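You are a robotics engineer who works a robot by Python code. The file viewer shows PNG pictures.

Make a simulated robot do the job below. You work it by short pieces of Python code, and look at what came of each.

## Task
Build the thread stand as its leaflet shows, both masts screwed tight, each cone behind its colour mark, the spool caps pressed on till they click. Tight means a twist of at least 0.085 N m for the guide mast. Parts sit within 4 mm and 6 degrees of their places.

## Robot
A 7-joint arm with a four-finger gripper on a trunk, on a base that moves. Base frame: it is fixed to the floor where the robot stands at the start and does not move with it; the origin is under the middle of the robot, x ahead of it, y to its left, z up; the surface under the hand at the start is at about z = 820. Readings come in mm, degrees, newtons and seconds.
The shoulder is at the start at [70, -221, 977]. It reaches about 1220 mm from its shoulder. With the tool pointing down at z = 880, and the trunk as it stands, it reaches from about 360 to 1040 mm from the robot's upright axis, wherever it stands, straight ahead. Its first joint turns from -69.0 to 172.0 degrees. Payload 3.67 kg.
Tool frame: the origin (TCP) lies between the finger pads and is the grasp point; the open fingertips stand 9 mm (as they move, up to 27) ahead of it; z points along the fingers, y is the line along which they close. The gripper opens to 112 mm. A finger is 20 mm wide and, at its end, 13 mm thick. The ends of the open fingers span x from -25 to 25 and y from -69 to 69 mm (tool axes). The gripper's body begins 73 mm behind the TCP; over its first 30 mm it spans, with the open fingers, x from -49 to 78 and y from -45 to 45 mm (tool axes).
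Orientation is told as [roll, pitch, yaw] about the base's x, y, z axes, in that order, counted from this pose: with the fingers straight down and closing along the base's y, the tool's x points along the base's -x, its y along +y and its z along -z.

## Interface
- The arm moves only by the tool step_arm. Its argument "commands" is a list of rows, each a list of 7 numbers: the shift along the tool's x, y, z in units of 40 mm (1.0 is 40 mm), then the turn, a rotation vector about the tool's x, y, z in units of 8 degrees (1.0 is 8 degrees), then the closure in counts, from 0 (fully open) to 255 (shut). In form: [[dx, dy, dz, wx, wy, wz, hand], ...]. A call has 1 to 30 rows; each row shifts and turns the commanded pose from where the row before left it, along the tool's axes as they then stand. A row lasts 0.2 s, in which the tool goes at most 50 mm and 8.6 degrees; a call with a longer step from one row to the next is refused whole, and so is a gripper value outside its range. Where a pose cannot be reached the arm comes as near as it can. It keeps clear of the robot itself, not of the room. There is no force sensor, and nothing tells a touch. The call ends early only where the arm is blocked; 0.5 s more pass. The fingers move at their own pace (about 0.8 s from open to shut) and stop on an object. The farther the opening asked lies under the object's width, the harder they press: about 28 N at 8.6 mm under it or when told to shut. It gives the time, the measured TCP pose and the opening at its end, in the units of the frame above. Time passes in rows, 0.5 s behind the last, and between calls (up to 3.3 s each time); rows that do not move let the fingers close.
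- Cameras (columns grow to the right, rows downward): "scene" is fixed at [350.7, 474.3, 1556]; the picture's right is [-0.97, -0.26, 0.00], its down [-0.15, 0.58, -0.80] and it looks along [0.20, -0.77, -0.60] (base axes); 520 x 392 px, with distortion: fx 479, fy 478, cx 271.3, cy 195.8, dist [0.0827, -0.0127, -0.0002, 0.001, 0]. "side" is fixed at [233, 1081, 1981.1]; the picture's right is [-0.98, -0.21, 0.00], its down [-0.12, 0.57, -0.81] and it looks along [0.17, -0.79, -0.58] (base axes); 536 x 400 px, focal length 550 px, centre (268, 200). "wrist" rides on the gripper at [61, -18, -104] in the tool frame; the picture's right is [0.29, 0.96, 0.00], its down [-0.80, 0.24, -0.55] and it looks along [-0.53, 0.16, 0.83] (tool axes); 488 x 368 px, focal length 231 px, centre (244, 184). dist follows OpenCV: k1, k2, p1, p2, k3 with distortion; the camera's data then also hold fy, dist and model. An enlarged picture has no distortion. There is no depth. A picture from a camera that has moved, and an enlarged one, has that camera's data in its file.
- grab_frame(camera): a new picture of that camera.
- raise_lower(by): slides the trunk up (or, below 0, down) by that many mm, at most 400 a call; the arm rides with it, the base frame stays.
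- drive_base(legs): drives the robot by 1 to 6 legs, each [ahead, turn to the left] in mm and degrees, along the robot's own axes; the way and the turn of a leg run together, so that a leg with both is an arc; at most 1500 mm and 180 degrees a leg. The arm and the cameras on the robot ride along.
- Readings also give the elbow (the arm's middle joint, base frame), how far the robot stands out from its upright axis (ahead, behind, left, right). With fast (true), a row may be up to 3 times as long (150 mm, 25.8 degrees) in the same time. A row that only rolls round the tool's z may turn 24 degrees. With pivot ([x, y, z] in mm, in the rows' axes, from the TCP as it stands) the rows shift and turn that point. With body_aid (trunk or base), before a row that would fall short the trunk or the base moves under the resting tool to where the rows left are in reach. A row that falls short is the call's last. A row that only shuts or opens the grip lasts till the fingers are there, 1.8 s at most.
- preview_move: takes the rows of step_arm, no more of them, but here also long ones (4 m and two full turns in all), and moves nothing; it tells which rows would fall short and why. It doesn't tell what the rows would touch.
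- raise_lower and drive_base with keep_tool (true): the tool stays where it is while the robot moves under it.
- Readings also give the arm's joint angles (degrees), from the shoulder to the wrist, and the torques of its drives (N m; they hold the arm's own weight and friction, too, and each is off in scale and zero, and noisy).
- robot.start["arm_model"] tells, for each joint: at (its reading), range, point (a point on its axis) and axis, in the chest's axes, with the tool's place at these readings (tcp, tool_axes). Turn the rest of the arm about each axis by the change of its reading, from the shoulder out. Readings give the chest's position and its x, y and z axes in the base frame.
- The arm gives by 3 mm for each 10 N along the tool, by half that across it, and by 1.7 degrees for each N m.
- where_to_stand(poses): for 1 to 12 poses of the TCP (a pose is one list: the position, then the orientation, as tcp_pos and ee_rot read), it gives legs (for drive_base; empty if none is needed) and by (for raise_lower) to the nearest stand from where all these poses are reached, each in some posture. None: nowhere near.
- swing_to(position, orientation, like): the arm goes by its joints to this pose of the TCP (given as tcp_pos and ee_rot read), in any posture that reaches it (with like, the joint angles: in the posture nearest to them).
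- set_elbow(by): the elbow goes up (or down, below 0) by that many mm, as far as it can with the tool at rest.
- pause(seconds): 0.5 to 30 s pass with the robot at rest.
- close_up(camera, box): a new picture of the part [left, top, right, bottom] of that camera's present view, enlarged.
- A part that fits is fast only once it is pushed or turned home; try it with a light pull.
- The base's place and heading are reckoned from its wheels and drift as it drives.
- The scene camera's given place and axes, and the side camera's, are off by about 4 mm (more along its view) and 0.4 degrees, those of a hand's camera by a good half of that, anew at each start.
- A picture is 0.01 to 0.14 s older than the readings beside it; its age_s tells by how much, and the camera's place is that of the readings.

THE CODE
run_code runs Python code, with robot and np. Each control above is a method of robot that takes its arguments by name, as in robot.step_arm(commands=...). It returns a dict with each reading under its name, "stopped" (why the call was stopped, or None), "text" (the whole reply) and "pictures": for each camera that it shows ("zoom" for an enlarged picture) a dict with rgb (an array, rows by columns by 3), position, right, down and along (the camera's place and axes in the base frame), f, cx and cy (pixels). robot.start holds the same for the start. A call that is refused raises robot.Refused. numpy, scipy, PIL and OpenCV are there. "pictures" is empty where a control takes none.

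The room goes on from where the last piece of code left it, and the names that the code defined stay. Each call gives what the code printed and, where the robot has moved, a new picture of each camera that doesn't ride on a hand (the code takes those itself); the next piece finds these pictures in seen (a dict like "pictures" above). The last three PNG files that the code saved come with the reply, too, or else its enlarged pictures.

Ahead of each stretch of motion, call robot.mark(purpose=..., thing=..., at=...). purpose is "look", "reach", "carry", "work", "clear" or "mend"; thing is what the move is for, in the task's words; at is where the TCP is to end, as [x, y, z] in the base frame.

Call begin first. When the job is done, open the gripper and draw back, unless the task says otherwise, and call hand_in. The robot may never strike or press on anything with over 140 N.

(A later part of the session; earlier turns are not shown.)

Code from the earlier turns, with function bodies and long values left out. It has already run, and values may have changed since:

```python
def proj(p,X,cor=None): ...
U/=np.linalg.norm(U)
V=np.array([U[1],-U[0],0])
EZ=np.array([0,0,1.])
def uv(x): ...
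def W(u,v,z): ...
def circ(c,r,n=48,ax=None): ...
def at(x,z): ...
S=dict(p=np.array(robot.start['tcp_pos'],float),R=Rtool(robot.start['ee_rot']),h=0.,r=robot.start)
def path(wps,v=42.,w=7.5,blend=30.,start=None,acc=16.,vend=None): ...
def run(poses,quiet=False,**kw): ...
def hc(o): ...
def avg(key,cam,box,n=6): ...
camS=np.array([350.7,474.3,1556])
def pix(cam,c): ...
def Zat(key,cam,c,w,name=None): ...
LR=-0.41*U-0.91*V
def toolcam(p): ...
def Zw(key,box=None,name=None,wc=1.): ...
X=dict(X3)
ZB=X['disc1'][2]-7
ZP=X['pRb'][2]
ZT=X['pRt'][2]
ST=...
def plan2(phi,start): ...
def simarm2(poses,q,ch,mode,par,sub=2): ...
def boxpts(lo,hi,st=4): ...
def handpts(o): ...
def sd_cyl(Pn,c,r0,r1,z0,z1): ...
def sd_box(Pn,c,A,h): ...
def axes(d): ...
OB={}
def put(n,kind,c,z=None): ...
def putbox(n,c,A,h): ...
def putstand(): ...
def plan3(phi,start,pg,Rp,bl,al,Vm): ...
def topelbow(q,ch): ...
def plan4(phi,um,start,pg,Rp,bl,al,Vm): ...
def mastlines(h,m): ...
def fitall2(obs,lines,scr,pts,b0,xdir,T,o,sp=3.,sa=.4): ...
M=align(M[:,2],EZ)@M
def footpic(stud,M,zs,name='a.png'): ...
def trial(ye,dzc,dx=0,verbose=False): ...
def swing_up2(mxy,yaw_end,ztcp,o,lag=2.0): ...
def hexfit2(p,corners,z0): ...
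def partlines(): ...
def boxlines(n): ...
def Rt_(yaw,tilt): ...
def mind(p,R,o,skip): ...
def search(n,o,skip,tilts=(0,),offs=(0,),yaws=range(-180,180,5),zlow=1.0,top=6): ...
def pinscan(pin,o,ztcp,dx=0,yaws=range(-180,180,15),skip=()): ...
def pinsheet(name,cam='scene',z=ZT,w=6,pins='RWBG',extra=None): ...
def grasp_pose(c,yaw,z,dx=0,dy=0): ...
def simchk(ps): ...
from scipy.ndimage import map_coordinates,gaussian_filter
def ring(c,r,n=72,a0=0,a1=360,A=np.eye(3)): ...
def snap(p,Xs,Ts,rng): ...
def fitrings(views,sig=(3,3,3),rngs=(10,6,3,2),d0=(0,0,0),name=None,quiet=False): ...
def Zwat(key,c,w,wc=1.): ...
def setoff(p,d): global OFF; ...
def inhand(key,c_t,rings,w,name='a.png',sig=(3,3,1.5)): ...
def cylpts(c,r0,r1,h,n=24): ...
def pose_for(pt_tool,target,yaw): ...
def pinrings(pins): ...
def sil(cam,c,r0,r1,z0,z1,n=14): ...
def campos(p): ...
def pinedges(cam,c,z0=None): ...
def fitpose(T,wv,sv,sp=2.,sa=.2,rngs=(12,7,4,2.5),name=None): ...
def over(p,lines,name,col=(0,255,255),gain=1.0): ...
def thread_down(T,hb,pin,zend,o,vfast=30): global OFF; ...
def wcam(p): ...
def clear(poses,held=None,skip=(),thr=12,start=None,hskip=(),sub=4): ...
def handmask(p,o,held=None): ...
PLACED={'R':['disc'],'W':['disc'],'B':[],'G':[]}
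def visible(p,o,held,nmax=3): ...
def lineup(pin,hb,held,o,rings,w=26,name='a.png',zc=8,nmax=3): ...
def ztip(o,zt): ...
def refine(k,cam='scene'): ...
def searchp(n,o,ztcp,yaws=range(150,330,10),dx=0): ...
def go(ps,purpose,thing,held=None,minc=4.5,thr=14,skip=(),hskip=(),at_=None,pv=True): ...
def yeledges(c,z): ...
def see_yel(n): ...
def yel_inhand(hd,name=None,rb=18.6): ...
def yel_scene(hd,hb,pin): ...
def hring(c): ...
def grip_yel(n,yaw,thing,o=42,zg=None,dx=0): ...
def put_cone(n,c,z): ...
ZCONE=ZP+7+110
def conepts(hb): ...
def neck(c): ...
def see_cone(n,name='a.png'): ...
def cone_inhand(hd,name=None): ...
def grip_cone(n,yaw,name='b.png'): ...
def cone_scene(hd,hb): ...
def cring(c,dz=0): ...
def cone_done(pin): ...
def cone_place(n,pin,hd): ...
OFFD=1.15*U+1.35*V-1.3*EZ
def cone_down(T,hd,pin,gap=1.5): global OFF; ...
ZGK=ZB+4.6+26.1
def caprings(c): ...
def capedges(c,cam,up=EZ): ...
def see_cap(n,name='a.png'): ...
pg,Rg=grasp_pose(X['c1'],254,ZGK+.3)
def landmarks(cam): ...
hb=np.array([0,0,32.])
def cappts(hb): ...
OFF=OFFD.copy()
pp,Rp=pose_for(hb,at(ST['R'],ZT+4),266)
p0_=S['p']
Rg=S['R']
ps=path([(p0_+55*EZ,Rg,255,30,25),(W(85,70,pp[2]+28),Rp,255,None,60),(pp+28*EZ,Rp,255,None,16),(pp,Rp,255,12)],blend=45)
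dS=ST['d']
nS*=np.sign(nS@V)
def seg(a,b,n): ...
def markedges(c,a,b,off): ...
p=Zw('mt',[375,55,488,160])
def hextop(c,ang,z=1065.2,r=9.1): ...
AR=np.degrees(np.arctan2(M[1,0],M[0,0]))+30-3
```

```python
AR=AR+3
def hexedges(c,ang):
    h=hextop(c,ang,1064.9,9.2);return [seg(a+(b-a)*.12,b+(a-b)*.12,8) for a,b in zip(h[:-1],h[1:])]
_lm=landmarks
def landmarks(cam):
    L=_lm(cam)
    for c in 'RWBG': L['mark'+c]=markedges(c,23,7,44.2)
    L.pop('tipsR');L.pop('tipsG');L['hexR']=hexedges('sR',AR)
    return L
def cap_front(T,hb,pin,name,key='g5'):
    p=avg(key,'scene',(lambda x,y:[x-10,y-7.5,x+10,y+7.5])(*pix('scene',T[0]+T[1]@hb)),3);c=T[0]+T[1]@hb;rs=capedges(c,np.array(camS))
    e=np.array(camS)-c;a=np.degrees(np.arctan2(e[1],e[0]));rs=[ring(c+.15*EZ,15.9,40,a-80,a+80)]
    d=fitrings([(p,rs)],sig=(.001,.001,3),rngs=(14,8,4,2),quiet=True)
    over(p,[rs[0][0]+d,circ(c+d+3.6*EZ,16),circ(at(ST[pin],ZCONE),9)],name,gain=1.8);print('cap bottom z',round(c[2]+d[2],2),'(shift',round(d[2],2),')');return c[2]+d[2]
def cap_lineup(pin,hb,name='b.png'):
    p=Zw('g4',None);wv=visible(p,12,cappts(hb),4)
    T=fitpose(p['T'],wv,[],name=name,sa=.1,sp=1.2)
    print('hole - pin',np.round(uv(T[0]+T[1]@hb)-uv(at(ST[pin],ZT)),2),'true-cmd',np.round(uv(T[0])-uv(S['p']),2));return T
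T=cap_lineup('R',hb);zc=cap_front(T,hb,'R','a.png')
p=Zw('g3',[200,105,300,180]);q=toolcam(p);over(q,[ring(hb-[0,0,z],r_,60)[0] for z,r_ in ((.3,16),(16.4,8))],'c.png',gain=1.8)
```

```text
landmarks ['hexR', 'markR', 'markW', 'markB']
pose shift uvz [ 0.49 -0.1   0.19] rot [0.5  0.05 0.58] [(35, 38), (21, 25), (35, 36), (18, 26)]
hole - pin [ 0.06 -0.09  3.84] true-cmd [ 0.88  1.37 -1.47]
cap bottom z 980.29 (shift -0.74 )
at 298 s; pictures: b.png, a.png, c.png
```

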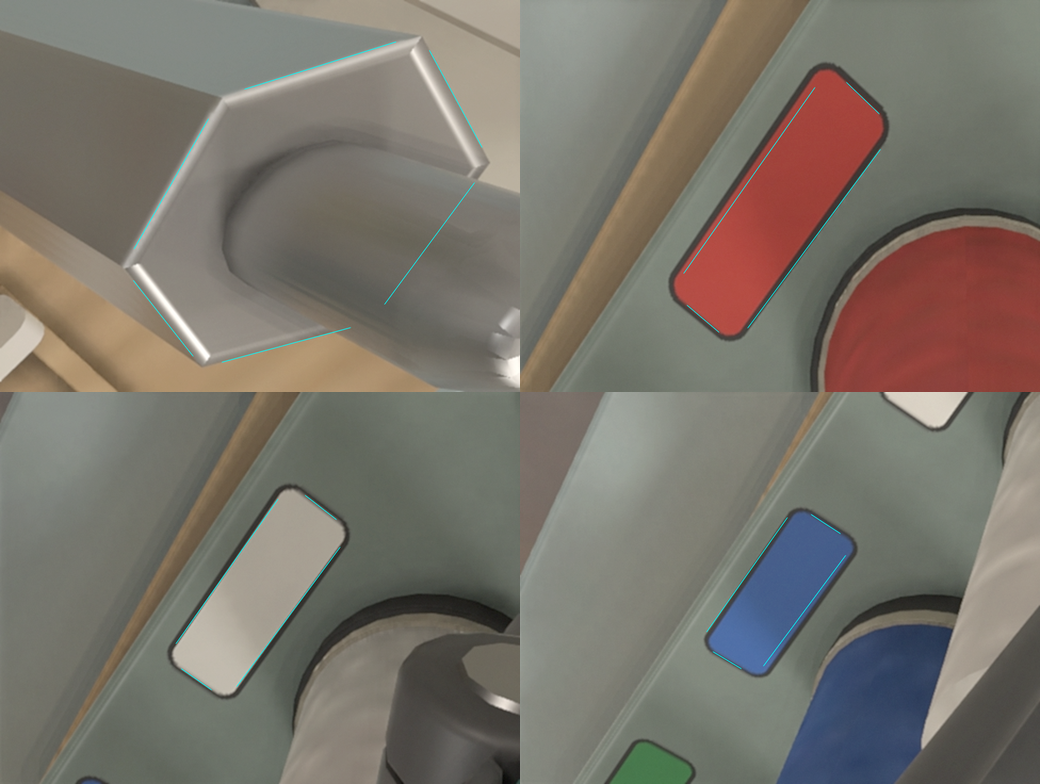

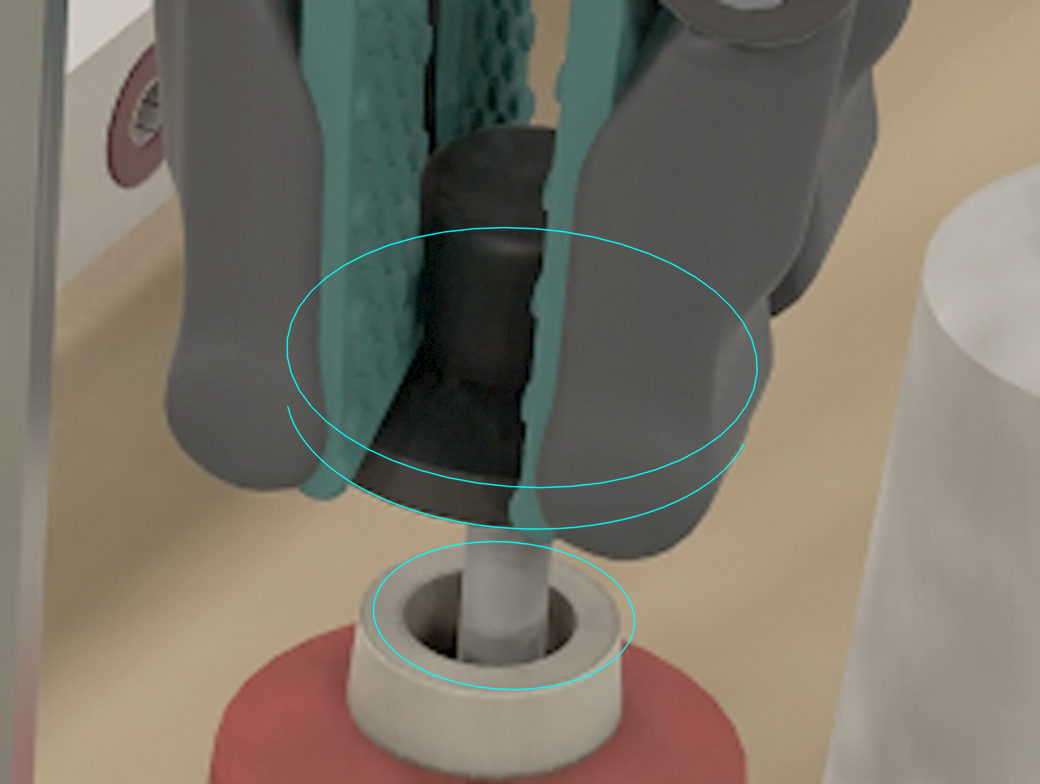

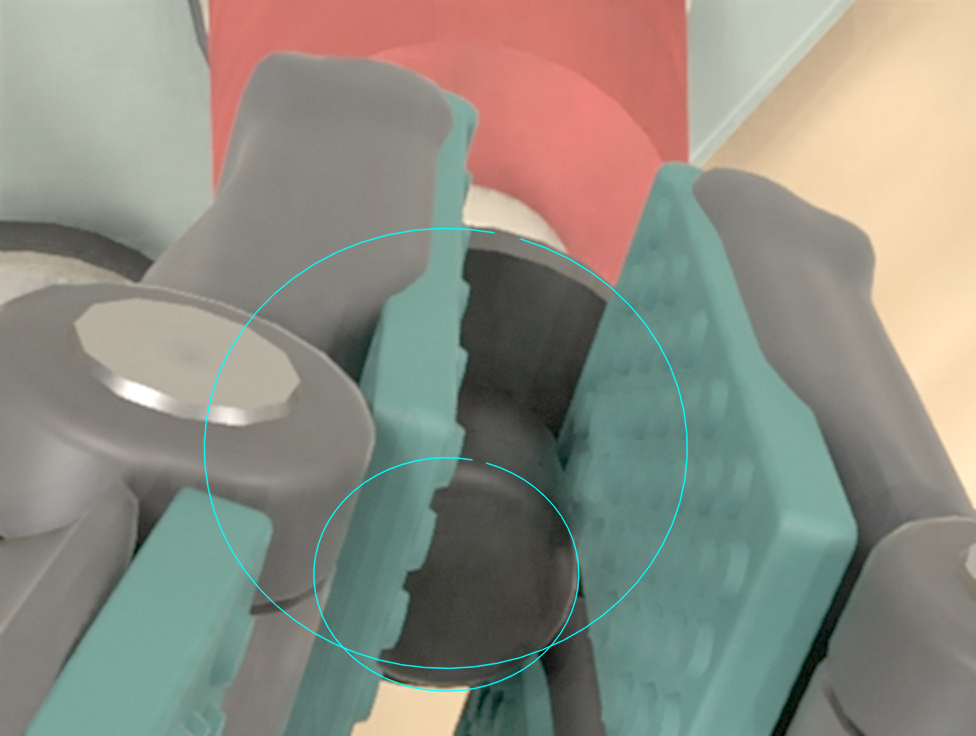

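```python
hb=np.array([0,0,32.3]);z0cmd=S['p'][2]-980.6   # commanded z minus the cap's bottom
def capz(z): return at(S['p'],z+z0cmd)
def capstate(pin,z,name='a.png'):
    c=at(ST[pin],z);return cap_front((c,np.eye(3)),np.zeros(3),pin,name)
p1=capz(972.5)+0.2*LR
robot.mark(purpose='work',thing='press the first spool cap on',at=list(p1))
r=run(path([(p1,S['R'],255,2.5)]))
zc=capstate('R',972.5)
```

```text
t 298.6 uvz [ 126.95    5.12 1004.3 ] rpy [0.2, 0.3, -94.1] open 11.7 err [ 0.37  2.12 -2.09] aerr [ 0.29 -0.22 -0.1 ] 
 q [155.1, -7.9, -28.3, 136.6, 38.7, -30.1, 35.9] tq [31.3, -3.96, -5.03, -9.96, -0.08, 0.47, 0.22] chest z 1171.4 stop None
cap bottom z 972.59 (shift 0.09 )
at 299 s; pictures: scene, side, a.png
```

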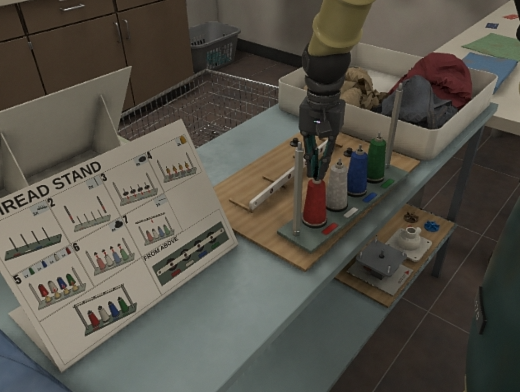

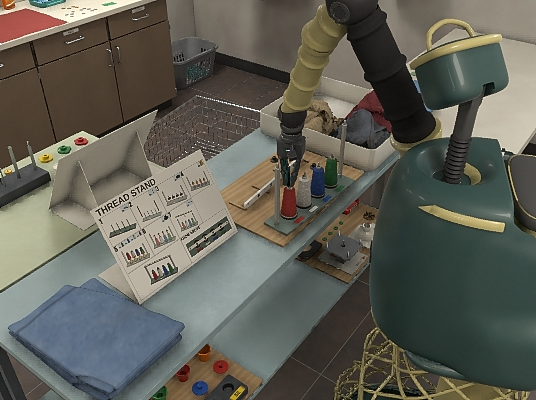

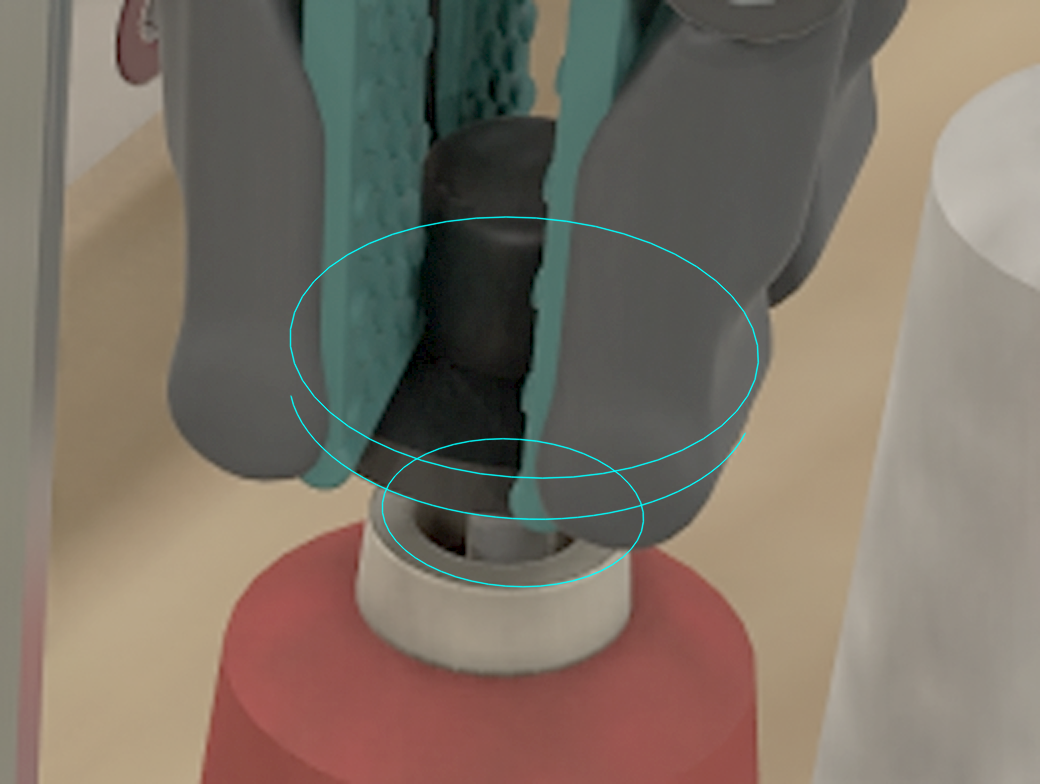

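```python
p1=capz(963)
robot.mark(purpose='work',thing='press the first spool cap on',at=list(p1))
r=run(path([(p1,S['R'],255,2.5)]))
zc=capstate('R',965)
```

```text
t 299.6 uvz [127.64   5.69 997.7 ] rpy [0.2, 0.1, -94.1] open 11.7 err [1.06 2.68 0.81] aerr [ 0.09 -0.21 -0.1 ] 
 q [154.4, -7.4, -27.8, 136.6, 39.1, -29.1, 35.8] tq [28.66, -3.37, -2.79, -9.4, 0.34, 0.38, 0.26] chest z 1170.7 stop None
cap bottom z 965.38 (shift 0.38 )
at 300 s; pictures: scene, side, a.png
```

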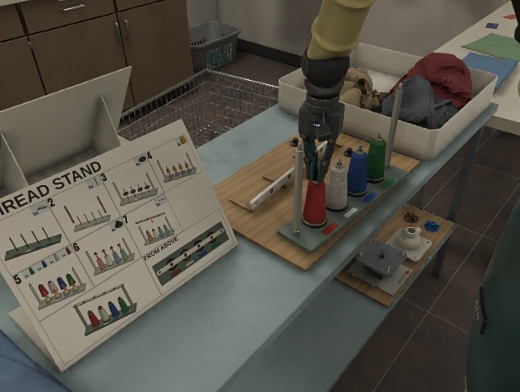

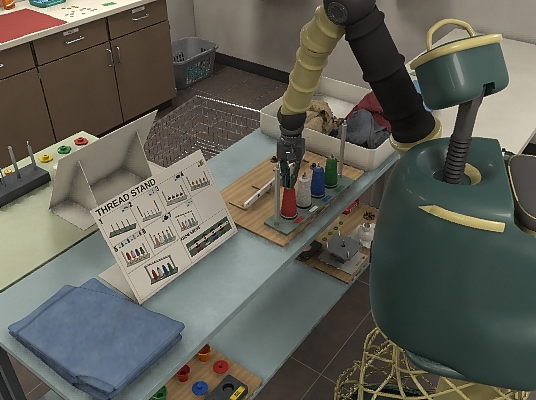

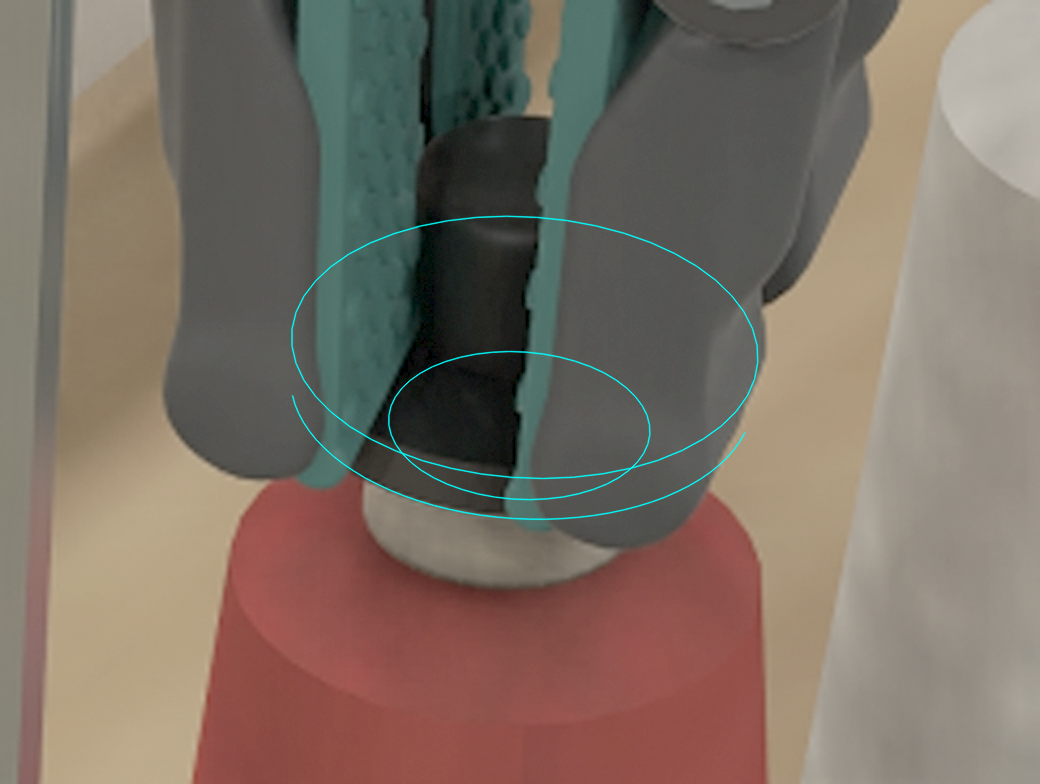

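```python
p1=capz(957)
robot.mark(purpose='work',thing='press the first spool cap on',at=list(p1))
r=run(path([(p1,S['R'],255,2.5)]))
zc=capstate('R',965)
```

```text
t 300.4 uvz [127.27   4.1  998.4 ] rpy [0.0, -0.1, -94.1] open 11.7 err [0.69 1.1  7.51] aerr [-0.1   0.01 -0.1 ] 
 q [154.3, -7.3, -27.7, 136.7, 39.2, -28.7, 35.7] tq [23.26, -0.81, -0.88, -6.86, 0.4, 0.55, 0.21] chest z 1172.8 stop None
cap bottom z 964.29 (shift -0.71 )
at 300 s; pictures: scene, side, a.png
```

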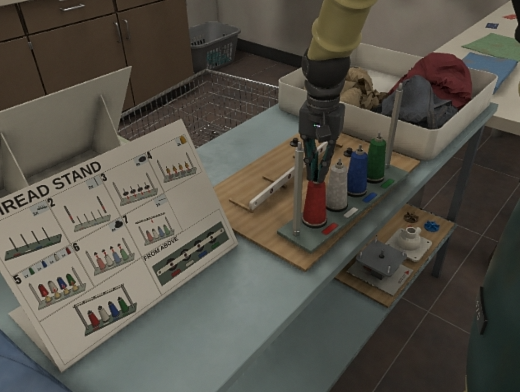

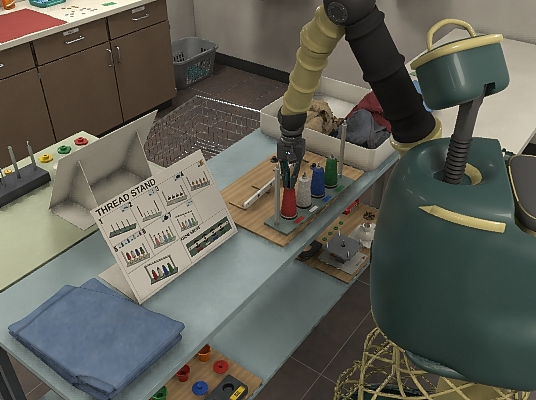

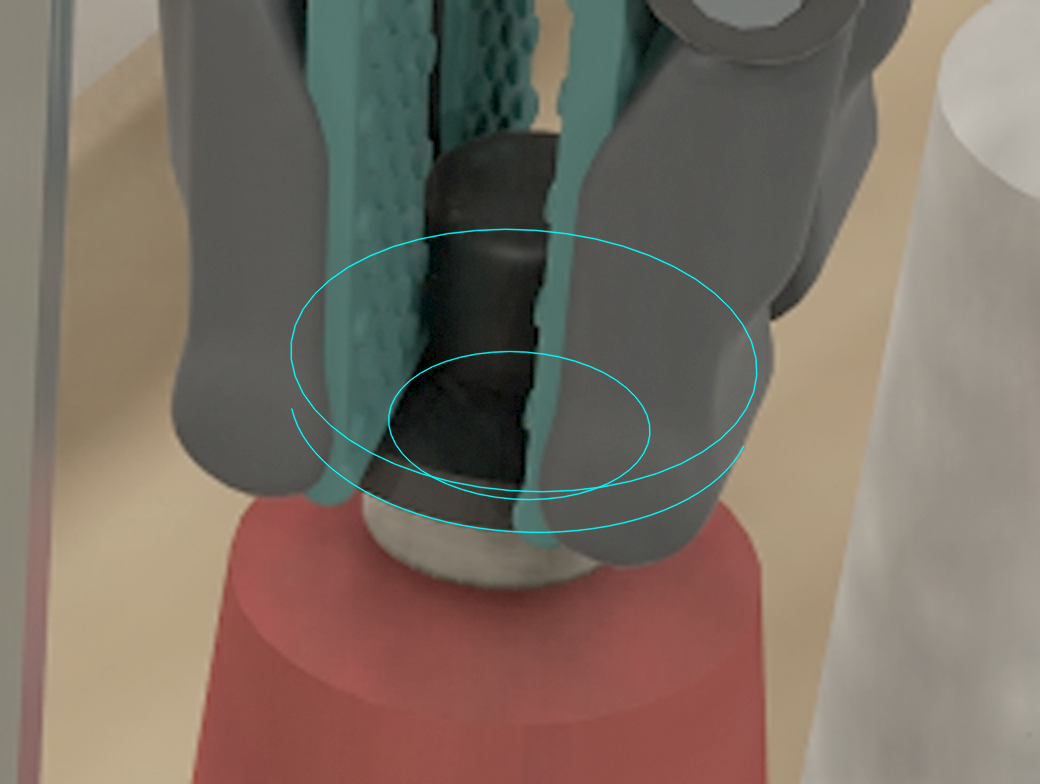

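```python
p1=capz(966.8)
robot.mark(purpose='work',thing='light pull on the first spool cap',at=list(p1))
r=run(path([(p1,S['R'],255,4)]))
zc=capstate('R',965)
```

```text
t 301.2 uvz [127.22   4.24 998.4 ] rpy [-0.1, 0.0, -94.1] open 11.7 err [ 0.64  1.23 -2.29] aerr [ 0.01  0.1  -0.1 ] 
 q [154.5, -7.4, -27.8, 136.7, 39.0, -28.9, 35.8] tq [34.85, -5.29, -4.06, -12.23, 0.4, 0.39, 0.21] chest z 1172.4 stop None
cap bottom z 964.34 (shift -0.66 )
at 301 s; pictures: scene, side, a.png
```

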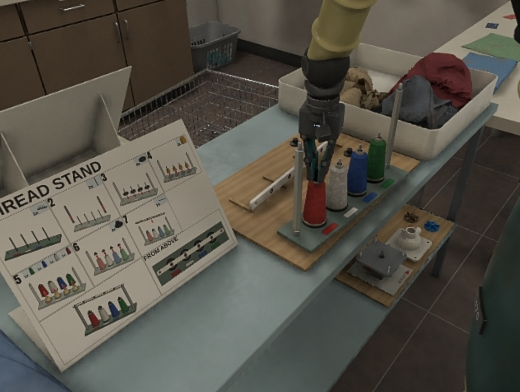

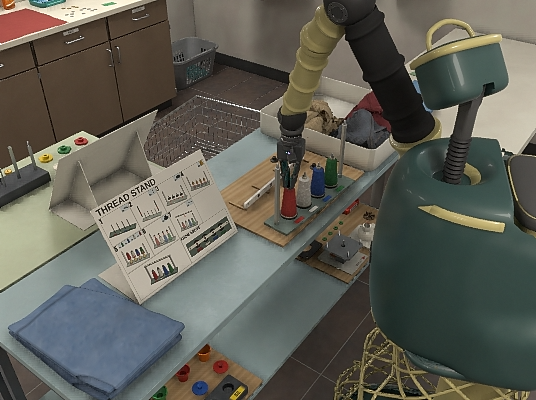

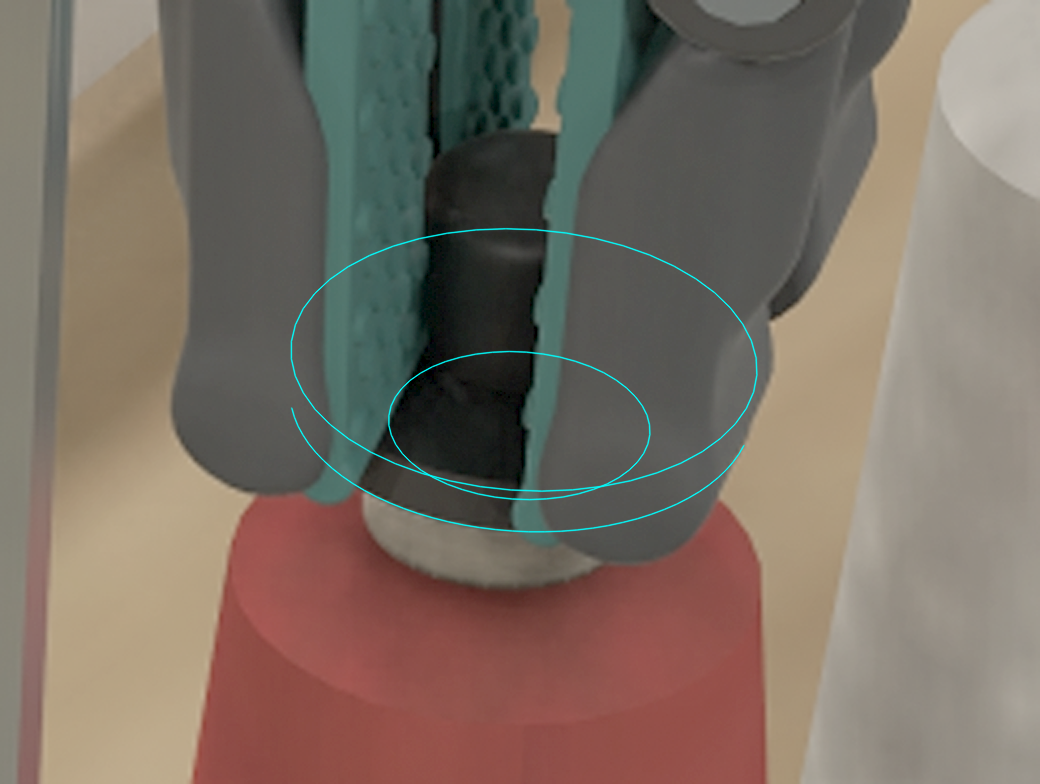

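```python
ZCAP=964.3
def capedges(c,cam,up=EZ):
    e=cam-c;a=np.degrees(np.arctan2(e[1],e[0]))
    return [ring(c+3.6*up,16,30,a+95,a+265),ring(c+.3*up,16,24,a-60,a+60),ring(c+6*up,8.05,14,a-60,a+60),ring(c+16.2*up,8.0,16,a+100,a+260)]
def cap_done(pin): put('cap'+pin,'cap',ST[pin],ZCAP);PLACED[pin].append('cap')
def let_go(thing,o):
    robot.mark(purpose='clear',thing=thing,at=list(S['p']));return run([(S['p'],S['R'],hc(o))],quiet=True)
ZGK=ZB+6.6+26.1
def grip_cap(n,yaw,thing):
    global OFF
    see_cap(n);assert np.linalg.norm(OFF[:2])<6
    OFF[2]=0.5*(OFF[2]-1.3)
    pg,Rg=grasp_pose(X[n],yaw,ZGK)
    ps=path([(pg+8*EZ,Rg,hc(27),8,4),(pg,Rg,hc(27),7)]);assert clear(ps,thr=12,skip=[n])>4
    robot.mark(purpose='reach',thing=thing,at=list(pg))
    r=run(ps+[(pg,Rg,255)]);assert 11<r['opening']<13,r['opening']
    OB.pop(n);X.pop(n);OFF=OFFD.copy();return np.array([0,0,32.7])
def cap_check(pin,hb):
    T=cap_lineup(pin,hb);zc=cap_front(T,hb,pin,'c.png');return T,zc
let_go('first spool cap',28);cap_done('R')
searchp('c2',27,ZGK,yaws=range(230,290,10))
OFF=OFFD+0.4*V
pg,Rg=grasp_pose(X['c2'],262,ZGK);p0_,R0_=S['p'],S['R']
ps=path([(p0_+26*EZ,R0_,hc(28),None,10),(W(85,75,1022),R0_,hc(32),None,50),(pg+80*EZ+10*U-10*V,Rg,hc(32),None,40),(pg+18*EZ,Rg,hc(32),24,0)],blend=30)
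r=go(ps,'reach','second spool cap',at_=pg,minc=2,skip=[])
hb=grip_cap('c2',262,'second spool cap')
pp,Rp=pose_for(hb,at(ST['W'],ZT+4),266);p0_=S['p'];Rg=S['R']
ps=path([(p0_+55*EZ,Rg,255,30,25),(W(12,62,pp[2]+28),Rp,255,None,60),(pp+28*EZ,Rp,255,None,16),(pp,Rp,255,12)],blend=45)
r=go(ps,'carry','second spool cap onto the white pin',held=(cappts(hb),12.1),minc=3)
T,zc=cap_check('W',hb)
```

```text
c2 230:34 240:34 250:37 260:40 270:41 280:44
near: h-capR:6.8@0 h-c2:11.1@14 h-pinR:11.6@0 h-coneR:13.8@0
n 15 qmin [130.  -9. -43.  94.  30. -42.  31.] qmax [156.  21. -29. 137.  38. -30.  37.] end (array([130.,  21., -41.,  94.,  31., -39.,  31.]), 'elbow', array([  67.,    4., 1458.]), 'LOS', [194, 190]) lowest elbow 1458
t 305.8 uvz [-140.46  257.01  880.6 ] rpy [0.2, 0.1, -98.1] open 30.8 err [ 0.12 -0.31 -2.78] aerr [ 0.07 -0.21 -0.1 ] 
 q [129.7, 21.1, -40.9, 94.4, 31.7, -39.1, 30.9] tq [43.93, -21.97, -5.96, -11.28, -0.04, 0.04, 0.26] chest z 1172.0 stop None
shift uvz [-2.36  0.99  0.  ] inliers 70 of 84
OFF uvz [ 2.6  -0.01 -2.75]
near: h-board:6.1@2
t 307.6 uvz [-141.18  260.07  865.  ] rpy [0.2, 0.2, -98.1] open 11.4 err [ 0.85  0.99 -1.1 ] aerr [ 0.17 -0.23 -0.1 ] 
 q [128.4, 22.1, -40.0, 93.6, 31.9, -38.4, 30.7] tq [44.16, -21.32, -5.96, -11.29, -0.11, -0.06, 0.29] chest z 1172.0 stop None
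near: p-board:3.0@0 p-pinW:9.3@14 h-board:9.9@0 h-pinW:11.7@14
n 15 qmin [129.  -5. -43.  94.  31. -42.  29.] qmax [158.  22. -37. 137.  35. -30.  31.] end (array([156.,  -3., -37., 137.,  35., -30.,  29.]), 'elbow', array([ 206., -217., 1637.]), 'LOS', [191, 188]) lowest elbow 1451
t 311.8 uvz [  47.24   -0.3  1013.  ] rpy [0.1, 0.1, -94.1] open 11.2 err [ 0.41  1.66 -2.19] aerr [ 0.09 -0.11 -0.1 ] 
 q [156.4, -2.4, -37.0, 136.7, 33.7, -29.7, 30.1] tq [29.52, -9.58, -3.49, -9.31, -0.08, -0.12, 0.27] chest z 1172.0 stop None
landmarks ['capR', 'markW', 'markB', 'markG']
pose shift uvz [ 0.39  0.31 -0.01] rot [ 0.27  0.02 -0.13] [(53, 53), (36, 36), (36, 36), (30, 36)]
hole - pin [-0.48  0.53  3.15] true-cmd [ 0.49  1.92 -2.15]
cap bottom z 980.53 (shift 0.19 )
at 312 s; pictures: scene, side, a.png, b.png, c.png
```

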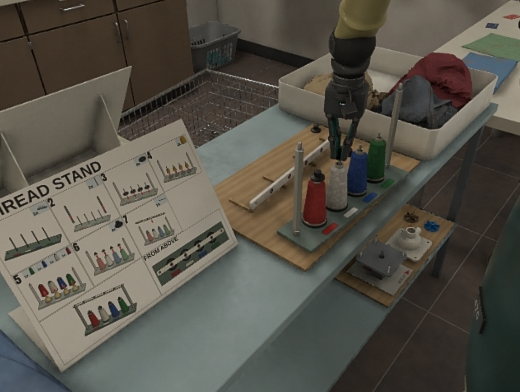

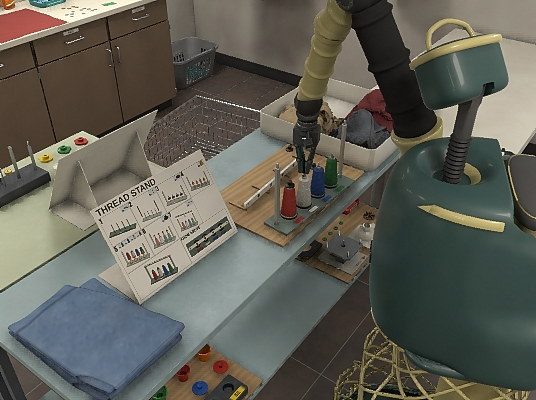

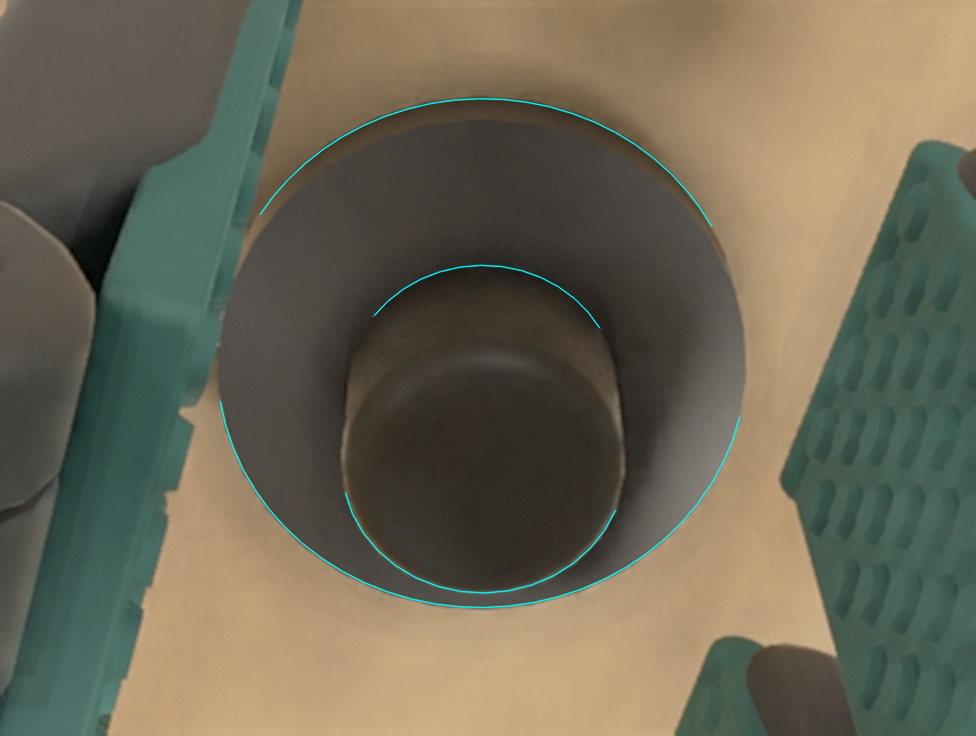

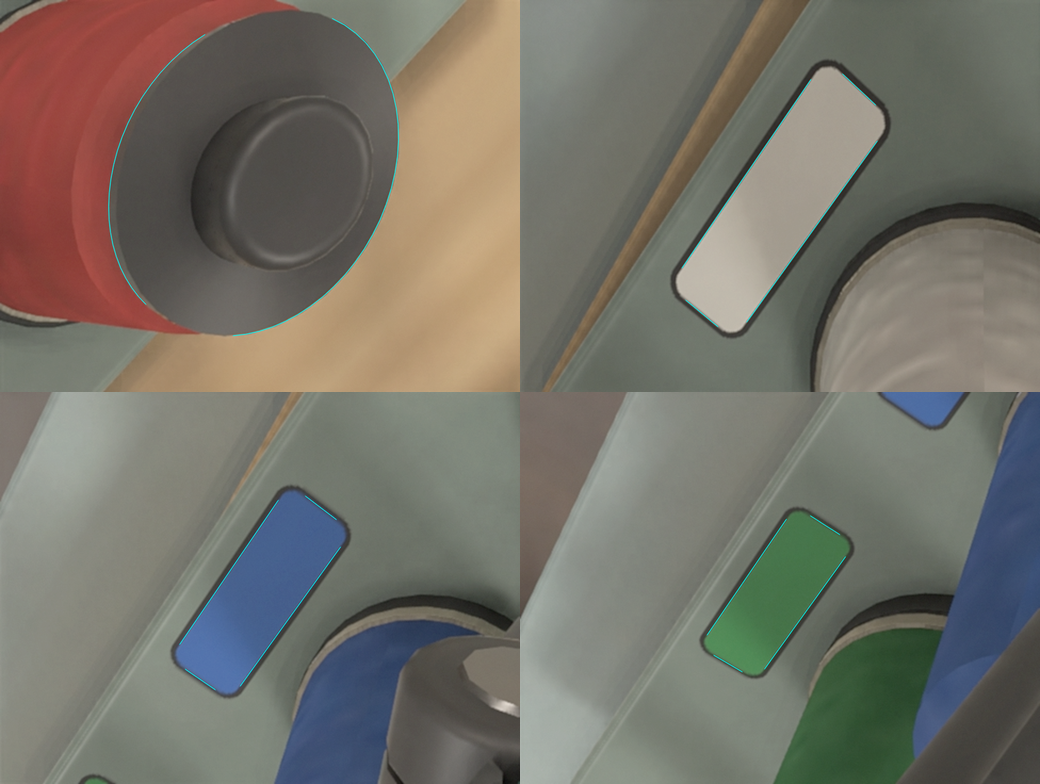

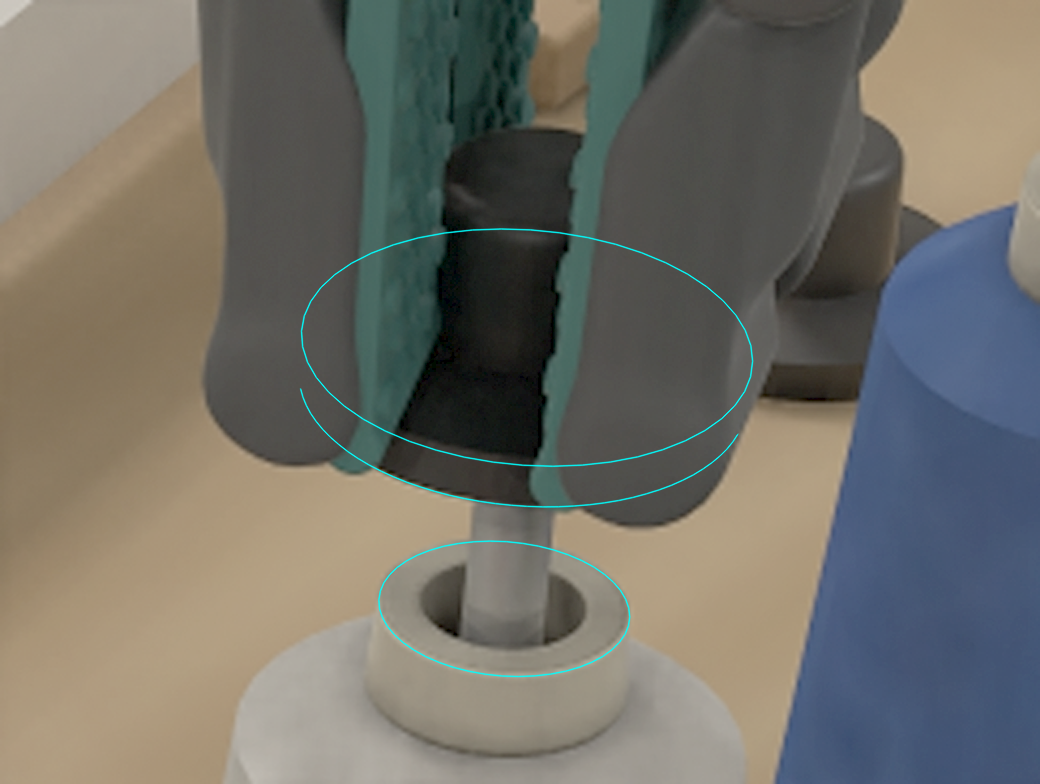

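```python
def cap_press(pin,T,hb,zc,thing):
    global z0cmd
    e=at(ST[pin],0)-at(T[0]+T[1]@hb,0);z0cmd=S['p'][2]-zc;R=S['R']
    p1=capz(973)+e
    robot.mark(purpose='work',thing='press the '+thing+' on',at=list(capz(957)+e))
    r=run(path([(capz(978.5)+e,R,255,2.5,0),(p1,R,255,3)]));z=capstate(pin,973,'a.png');assert abs(z-973)<1.6
    r=run(path([(capz(956.5),R,255,4)]));z1=capstate(pin,964.5,'a.png')
    robot.mark(purpose='work',thing='light pull on the '+thing,at=list(capz(967)))
    r=run(path([(capz(967),R,255,4)]));z2=capstate(pin,964.5,'b.png');print('pressed',z1,'pulled',z2);return z1,z2
z1,z2=cap_press('W',T,hb,zc,'second spool cap')
```

```text
t 312.7 uvz [  46.43   -0.15 1006.3 ] rpy [0.0, 0.1, -94.1] open 11.2 err [-0.87  2.33 -1.36] aerr [ 0.1  -0.01 -0.1 ] 
 q [155.9, -1.7, -36.6, 136.8, 34.0, -28.7, 29.8] tq [29.82, -10.37, -3.62, -9.43, -0.12, -0.07, 0.27] chest z 1172.0 stop None
cap bottom z 974.18 (shift 1.18 )
t 313.8 uvz [ 47.41  -2.12 997.7 ] rpy [0.2, -0.1, -94.3] open 11.2 err [0.11 0.36 6.54] aerr [-0.11 -0.19 -0.3 ] 
 q [155.1, -0.7, -36.0, 136.9, 34.6, -26.9, 29.6] tq [22.35, -5.92, 0.05, -7.05, 0.28, 0.2, 0.27] chest z 1173.2 stop None
cap bottom z 964.38 (shift -0.12 )
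t 314.9 uvz [  48.51   -1.63 1000.4 ] rpy [-0.1, 0.1, -94.1] open 11.2 err [ 1.21  0.86 -1.26] aerr [ 0.11  0.09 -0.1 ] 
 q [155.4, -1.2, -36.1, 136.9, 34.3, -27.7, 29.8] tq [29.33, -9.51, -2.2, -9.45, 0.26, -0.27, 0.21] chest z 1172.1 stop None
cap bottom z 964.89 (shift 0.39 )
pressed 964.3784956197752 pulled 964.8870836805813
at 315 s; pictures: scene, side, a.png, b.png
```

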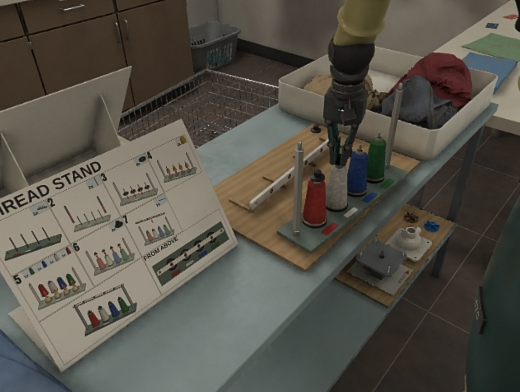

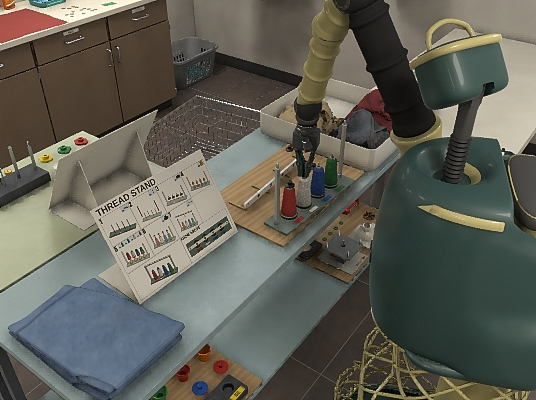

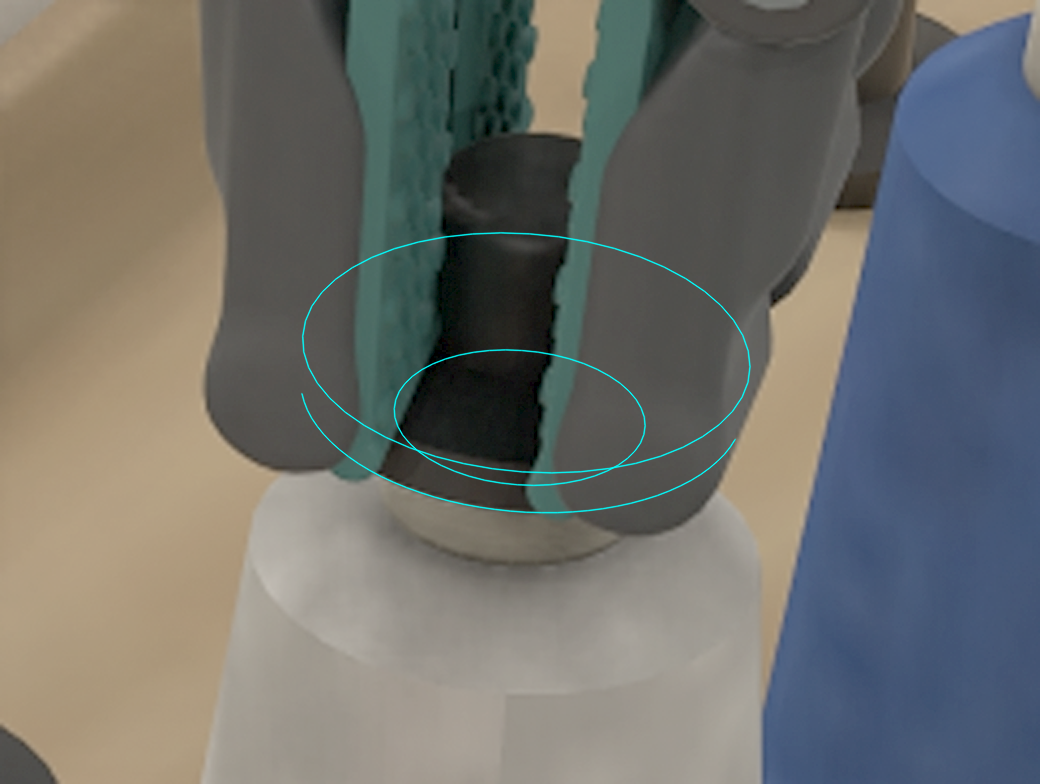

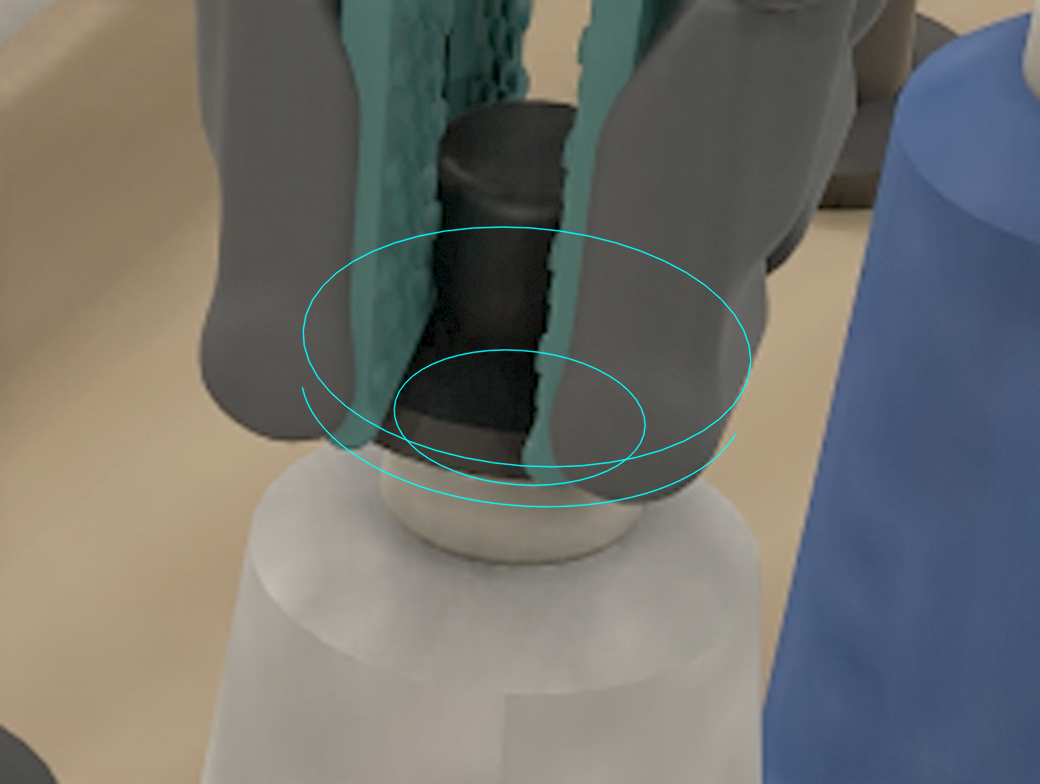

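```python
def capstate(pin,z,name='a.png'):
    c=at(ST[pin],z);p=avg('g5','scene',(lambda x,y:[x-10,y-7.5,x+10,y+7.5])(*pix('scene',c)),3);g=np.log(p['f32'].mean(2)+8)
    e=np.array(camS)-c;a=np.degrees(np.arctan2(e[1],e[0]));zs=np.arange(z-5,z+7,.05);sc=[]
    for zz in zs:
        q=proj(p,ring(at(c,zz+.15),15.9,30,a-32,a+4)[0])/2-.5
        sc.append(np.mean(map_coordinates(g,[q[:,1]+1.5,q[:,0]],order=1)-map_coordinates(g,[q[:,1]-1.5,q[:,0]],order=1)))
    zz=zs[int(np.argmax(sc))]
    if name: over(p,[ring(at(c,zz+.15),15.9,30,a-60,a+60)[0],circ(at(ST[pin],ZCONE),9)],name,gain=1.8)
    print('cap bottom z %.2f score %.2f'%(zz,max(sc)));return zz
z=capstate('W',965,None);z0cmd=S['p'][2]-z;R=S['R']
robot.mark(purpose='mend',thing='lift the second spool cap clear and press it home again',at=list(capz(955)))
r=run(path([(capz(983),R,255,7)]));z=capstate('W',981,None)
r=run(path([(capz(978),R,255,4,0),(capz(973),R,255,3,0),(capz(954),R,255,4)])+[(capz(954),R,255)]);z1=capstate('W',964.5,'a.png')
```

```text
cap bottom z 966.95 score 1.04
t 315.9 uvz [  49.26    0.55 1016.6 ] rpy [0.0, 0.2, -94.1] open 11.2 err [ 1.96  3.04 -1.11] aerr [ 0.2  -0.01 -0.1 ] 
 q [156.3, -3.2, -37.3, 136.6, 34.6, -30.5, 29.5] tq [29.09, -9.04, -3.54, -9.77, -0.11, 0.02, 0.24] chest z 1171.8 stop None
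cap bottom z 982.55 score 1.16
t 317.7 uvz [ 47.8   -0.76 997.  ] rpy [0.2, -0.1, -94.2] open 11.2 err [0.5  1.72 8.29] aerr [-0.11 -0.19 -0.2 ] 
 q [154.8, -1.1, -36.2, 136.9, 35.4, -27.3, 28.7] tq [18.56, -3.45, 0.92, -4.78, 0.35, 0.03, 0.33] chest z 1172.2 stop None
cap bottom z 964.25 score 1.00
at 318 s; pictures: scene, side, a.png
```

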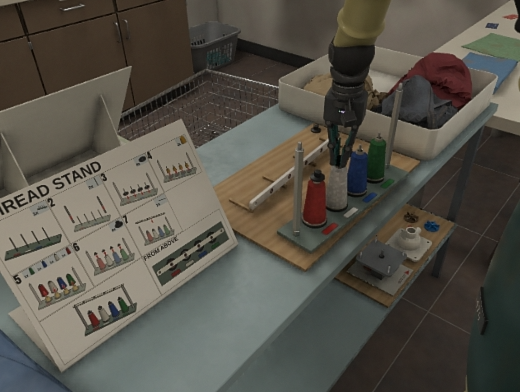

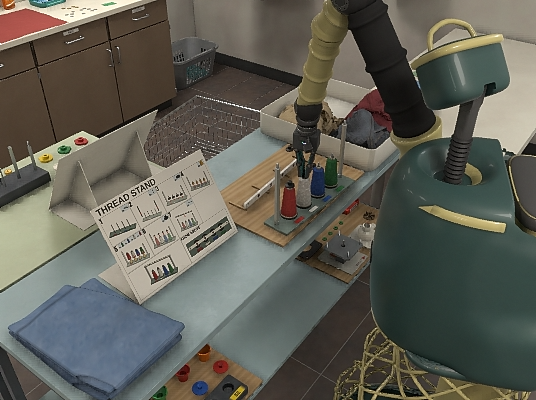

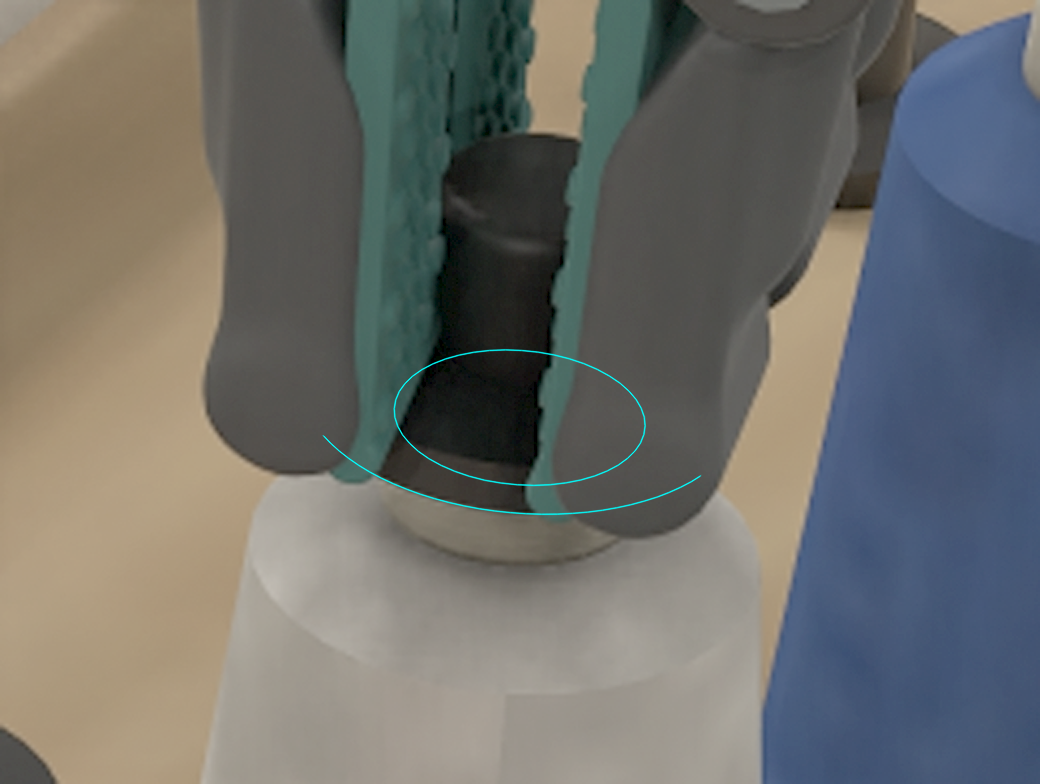

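```python
robot.mark(purpose='work',thing='light pull on the second spool cap',at=list(capz(967)))
r=run(path([(capz(967),R,255,4)]));z2=capstate('W',964.5,'b.png')
```

```text
t 319.0 uvz [  47.69   -0.28 1000.7 ] rpy [0.1, 0.1, -94.2] open 11.2 err [ 0.39  2.21 -1.01] aerr [ 0.09 -0.11 -0.2 ] 
 q [155.2, -1.5, -36.4, 136.8, 35.1, -28.1, 29.0] tq [29.26, -9.07, -3.12, -10.04, 0.16, 0.14, 0.2] chest z 1172.4 stop None
cap bottom z 967.20 score 1.05
at 319 s; pictures: scene, side, b.png
```

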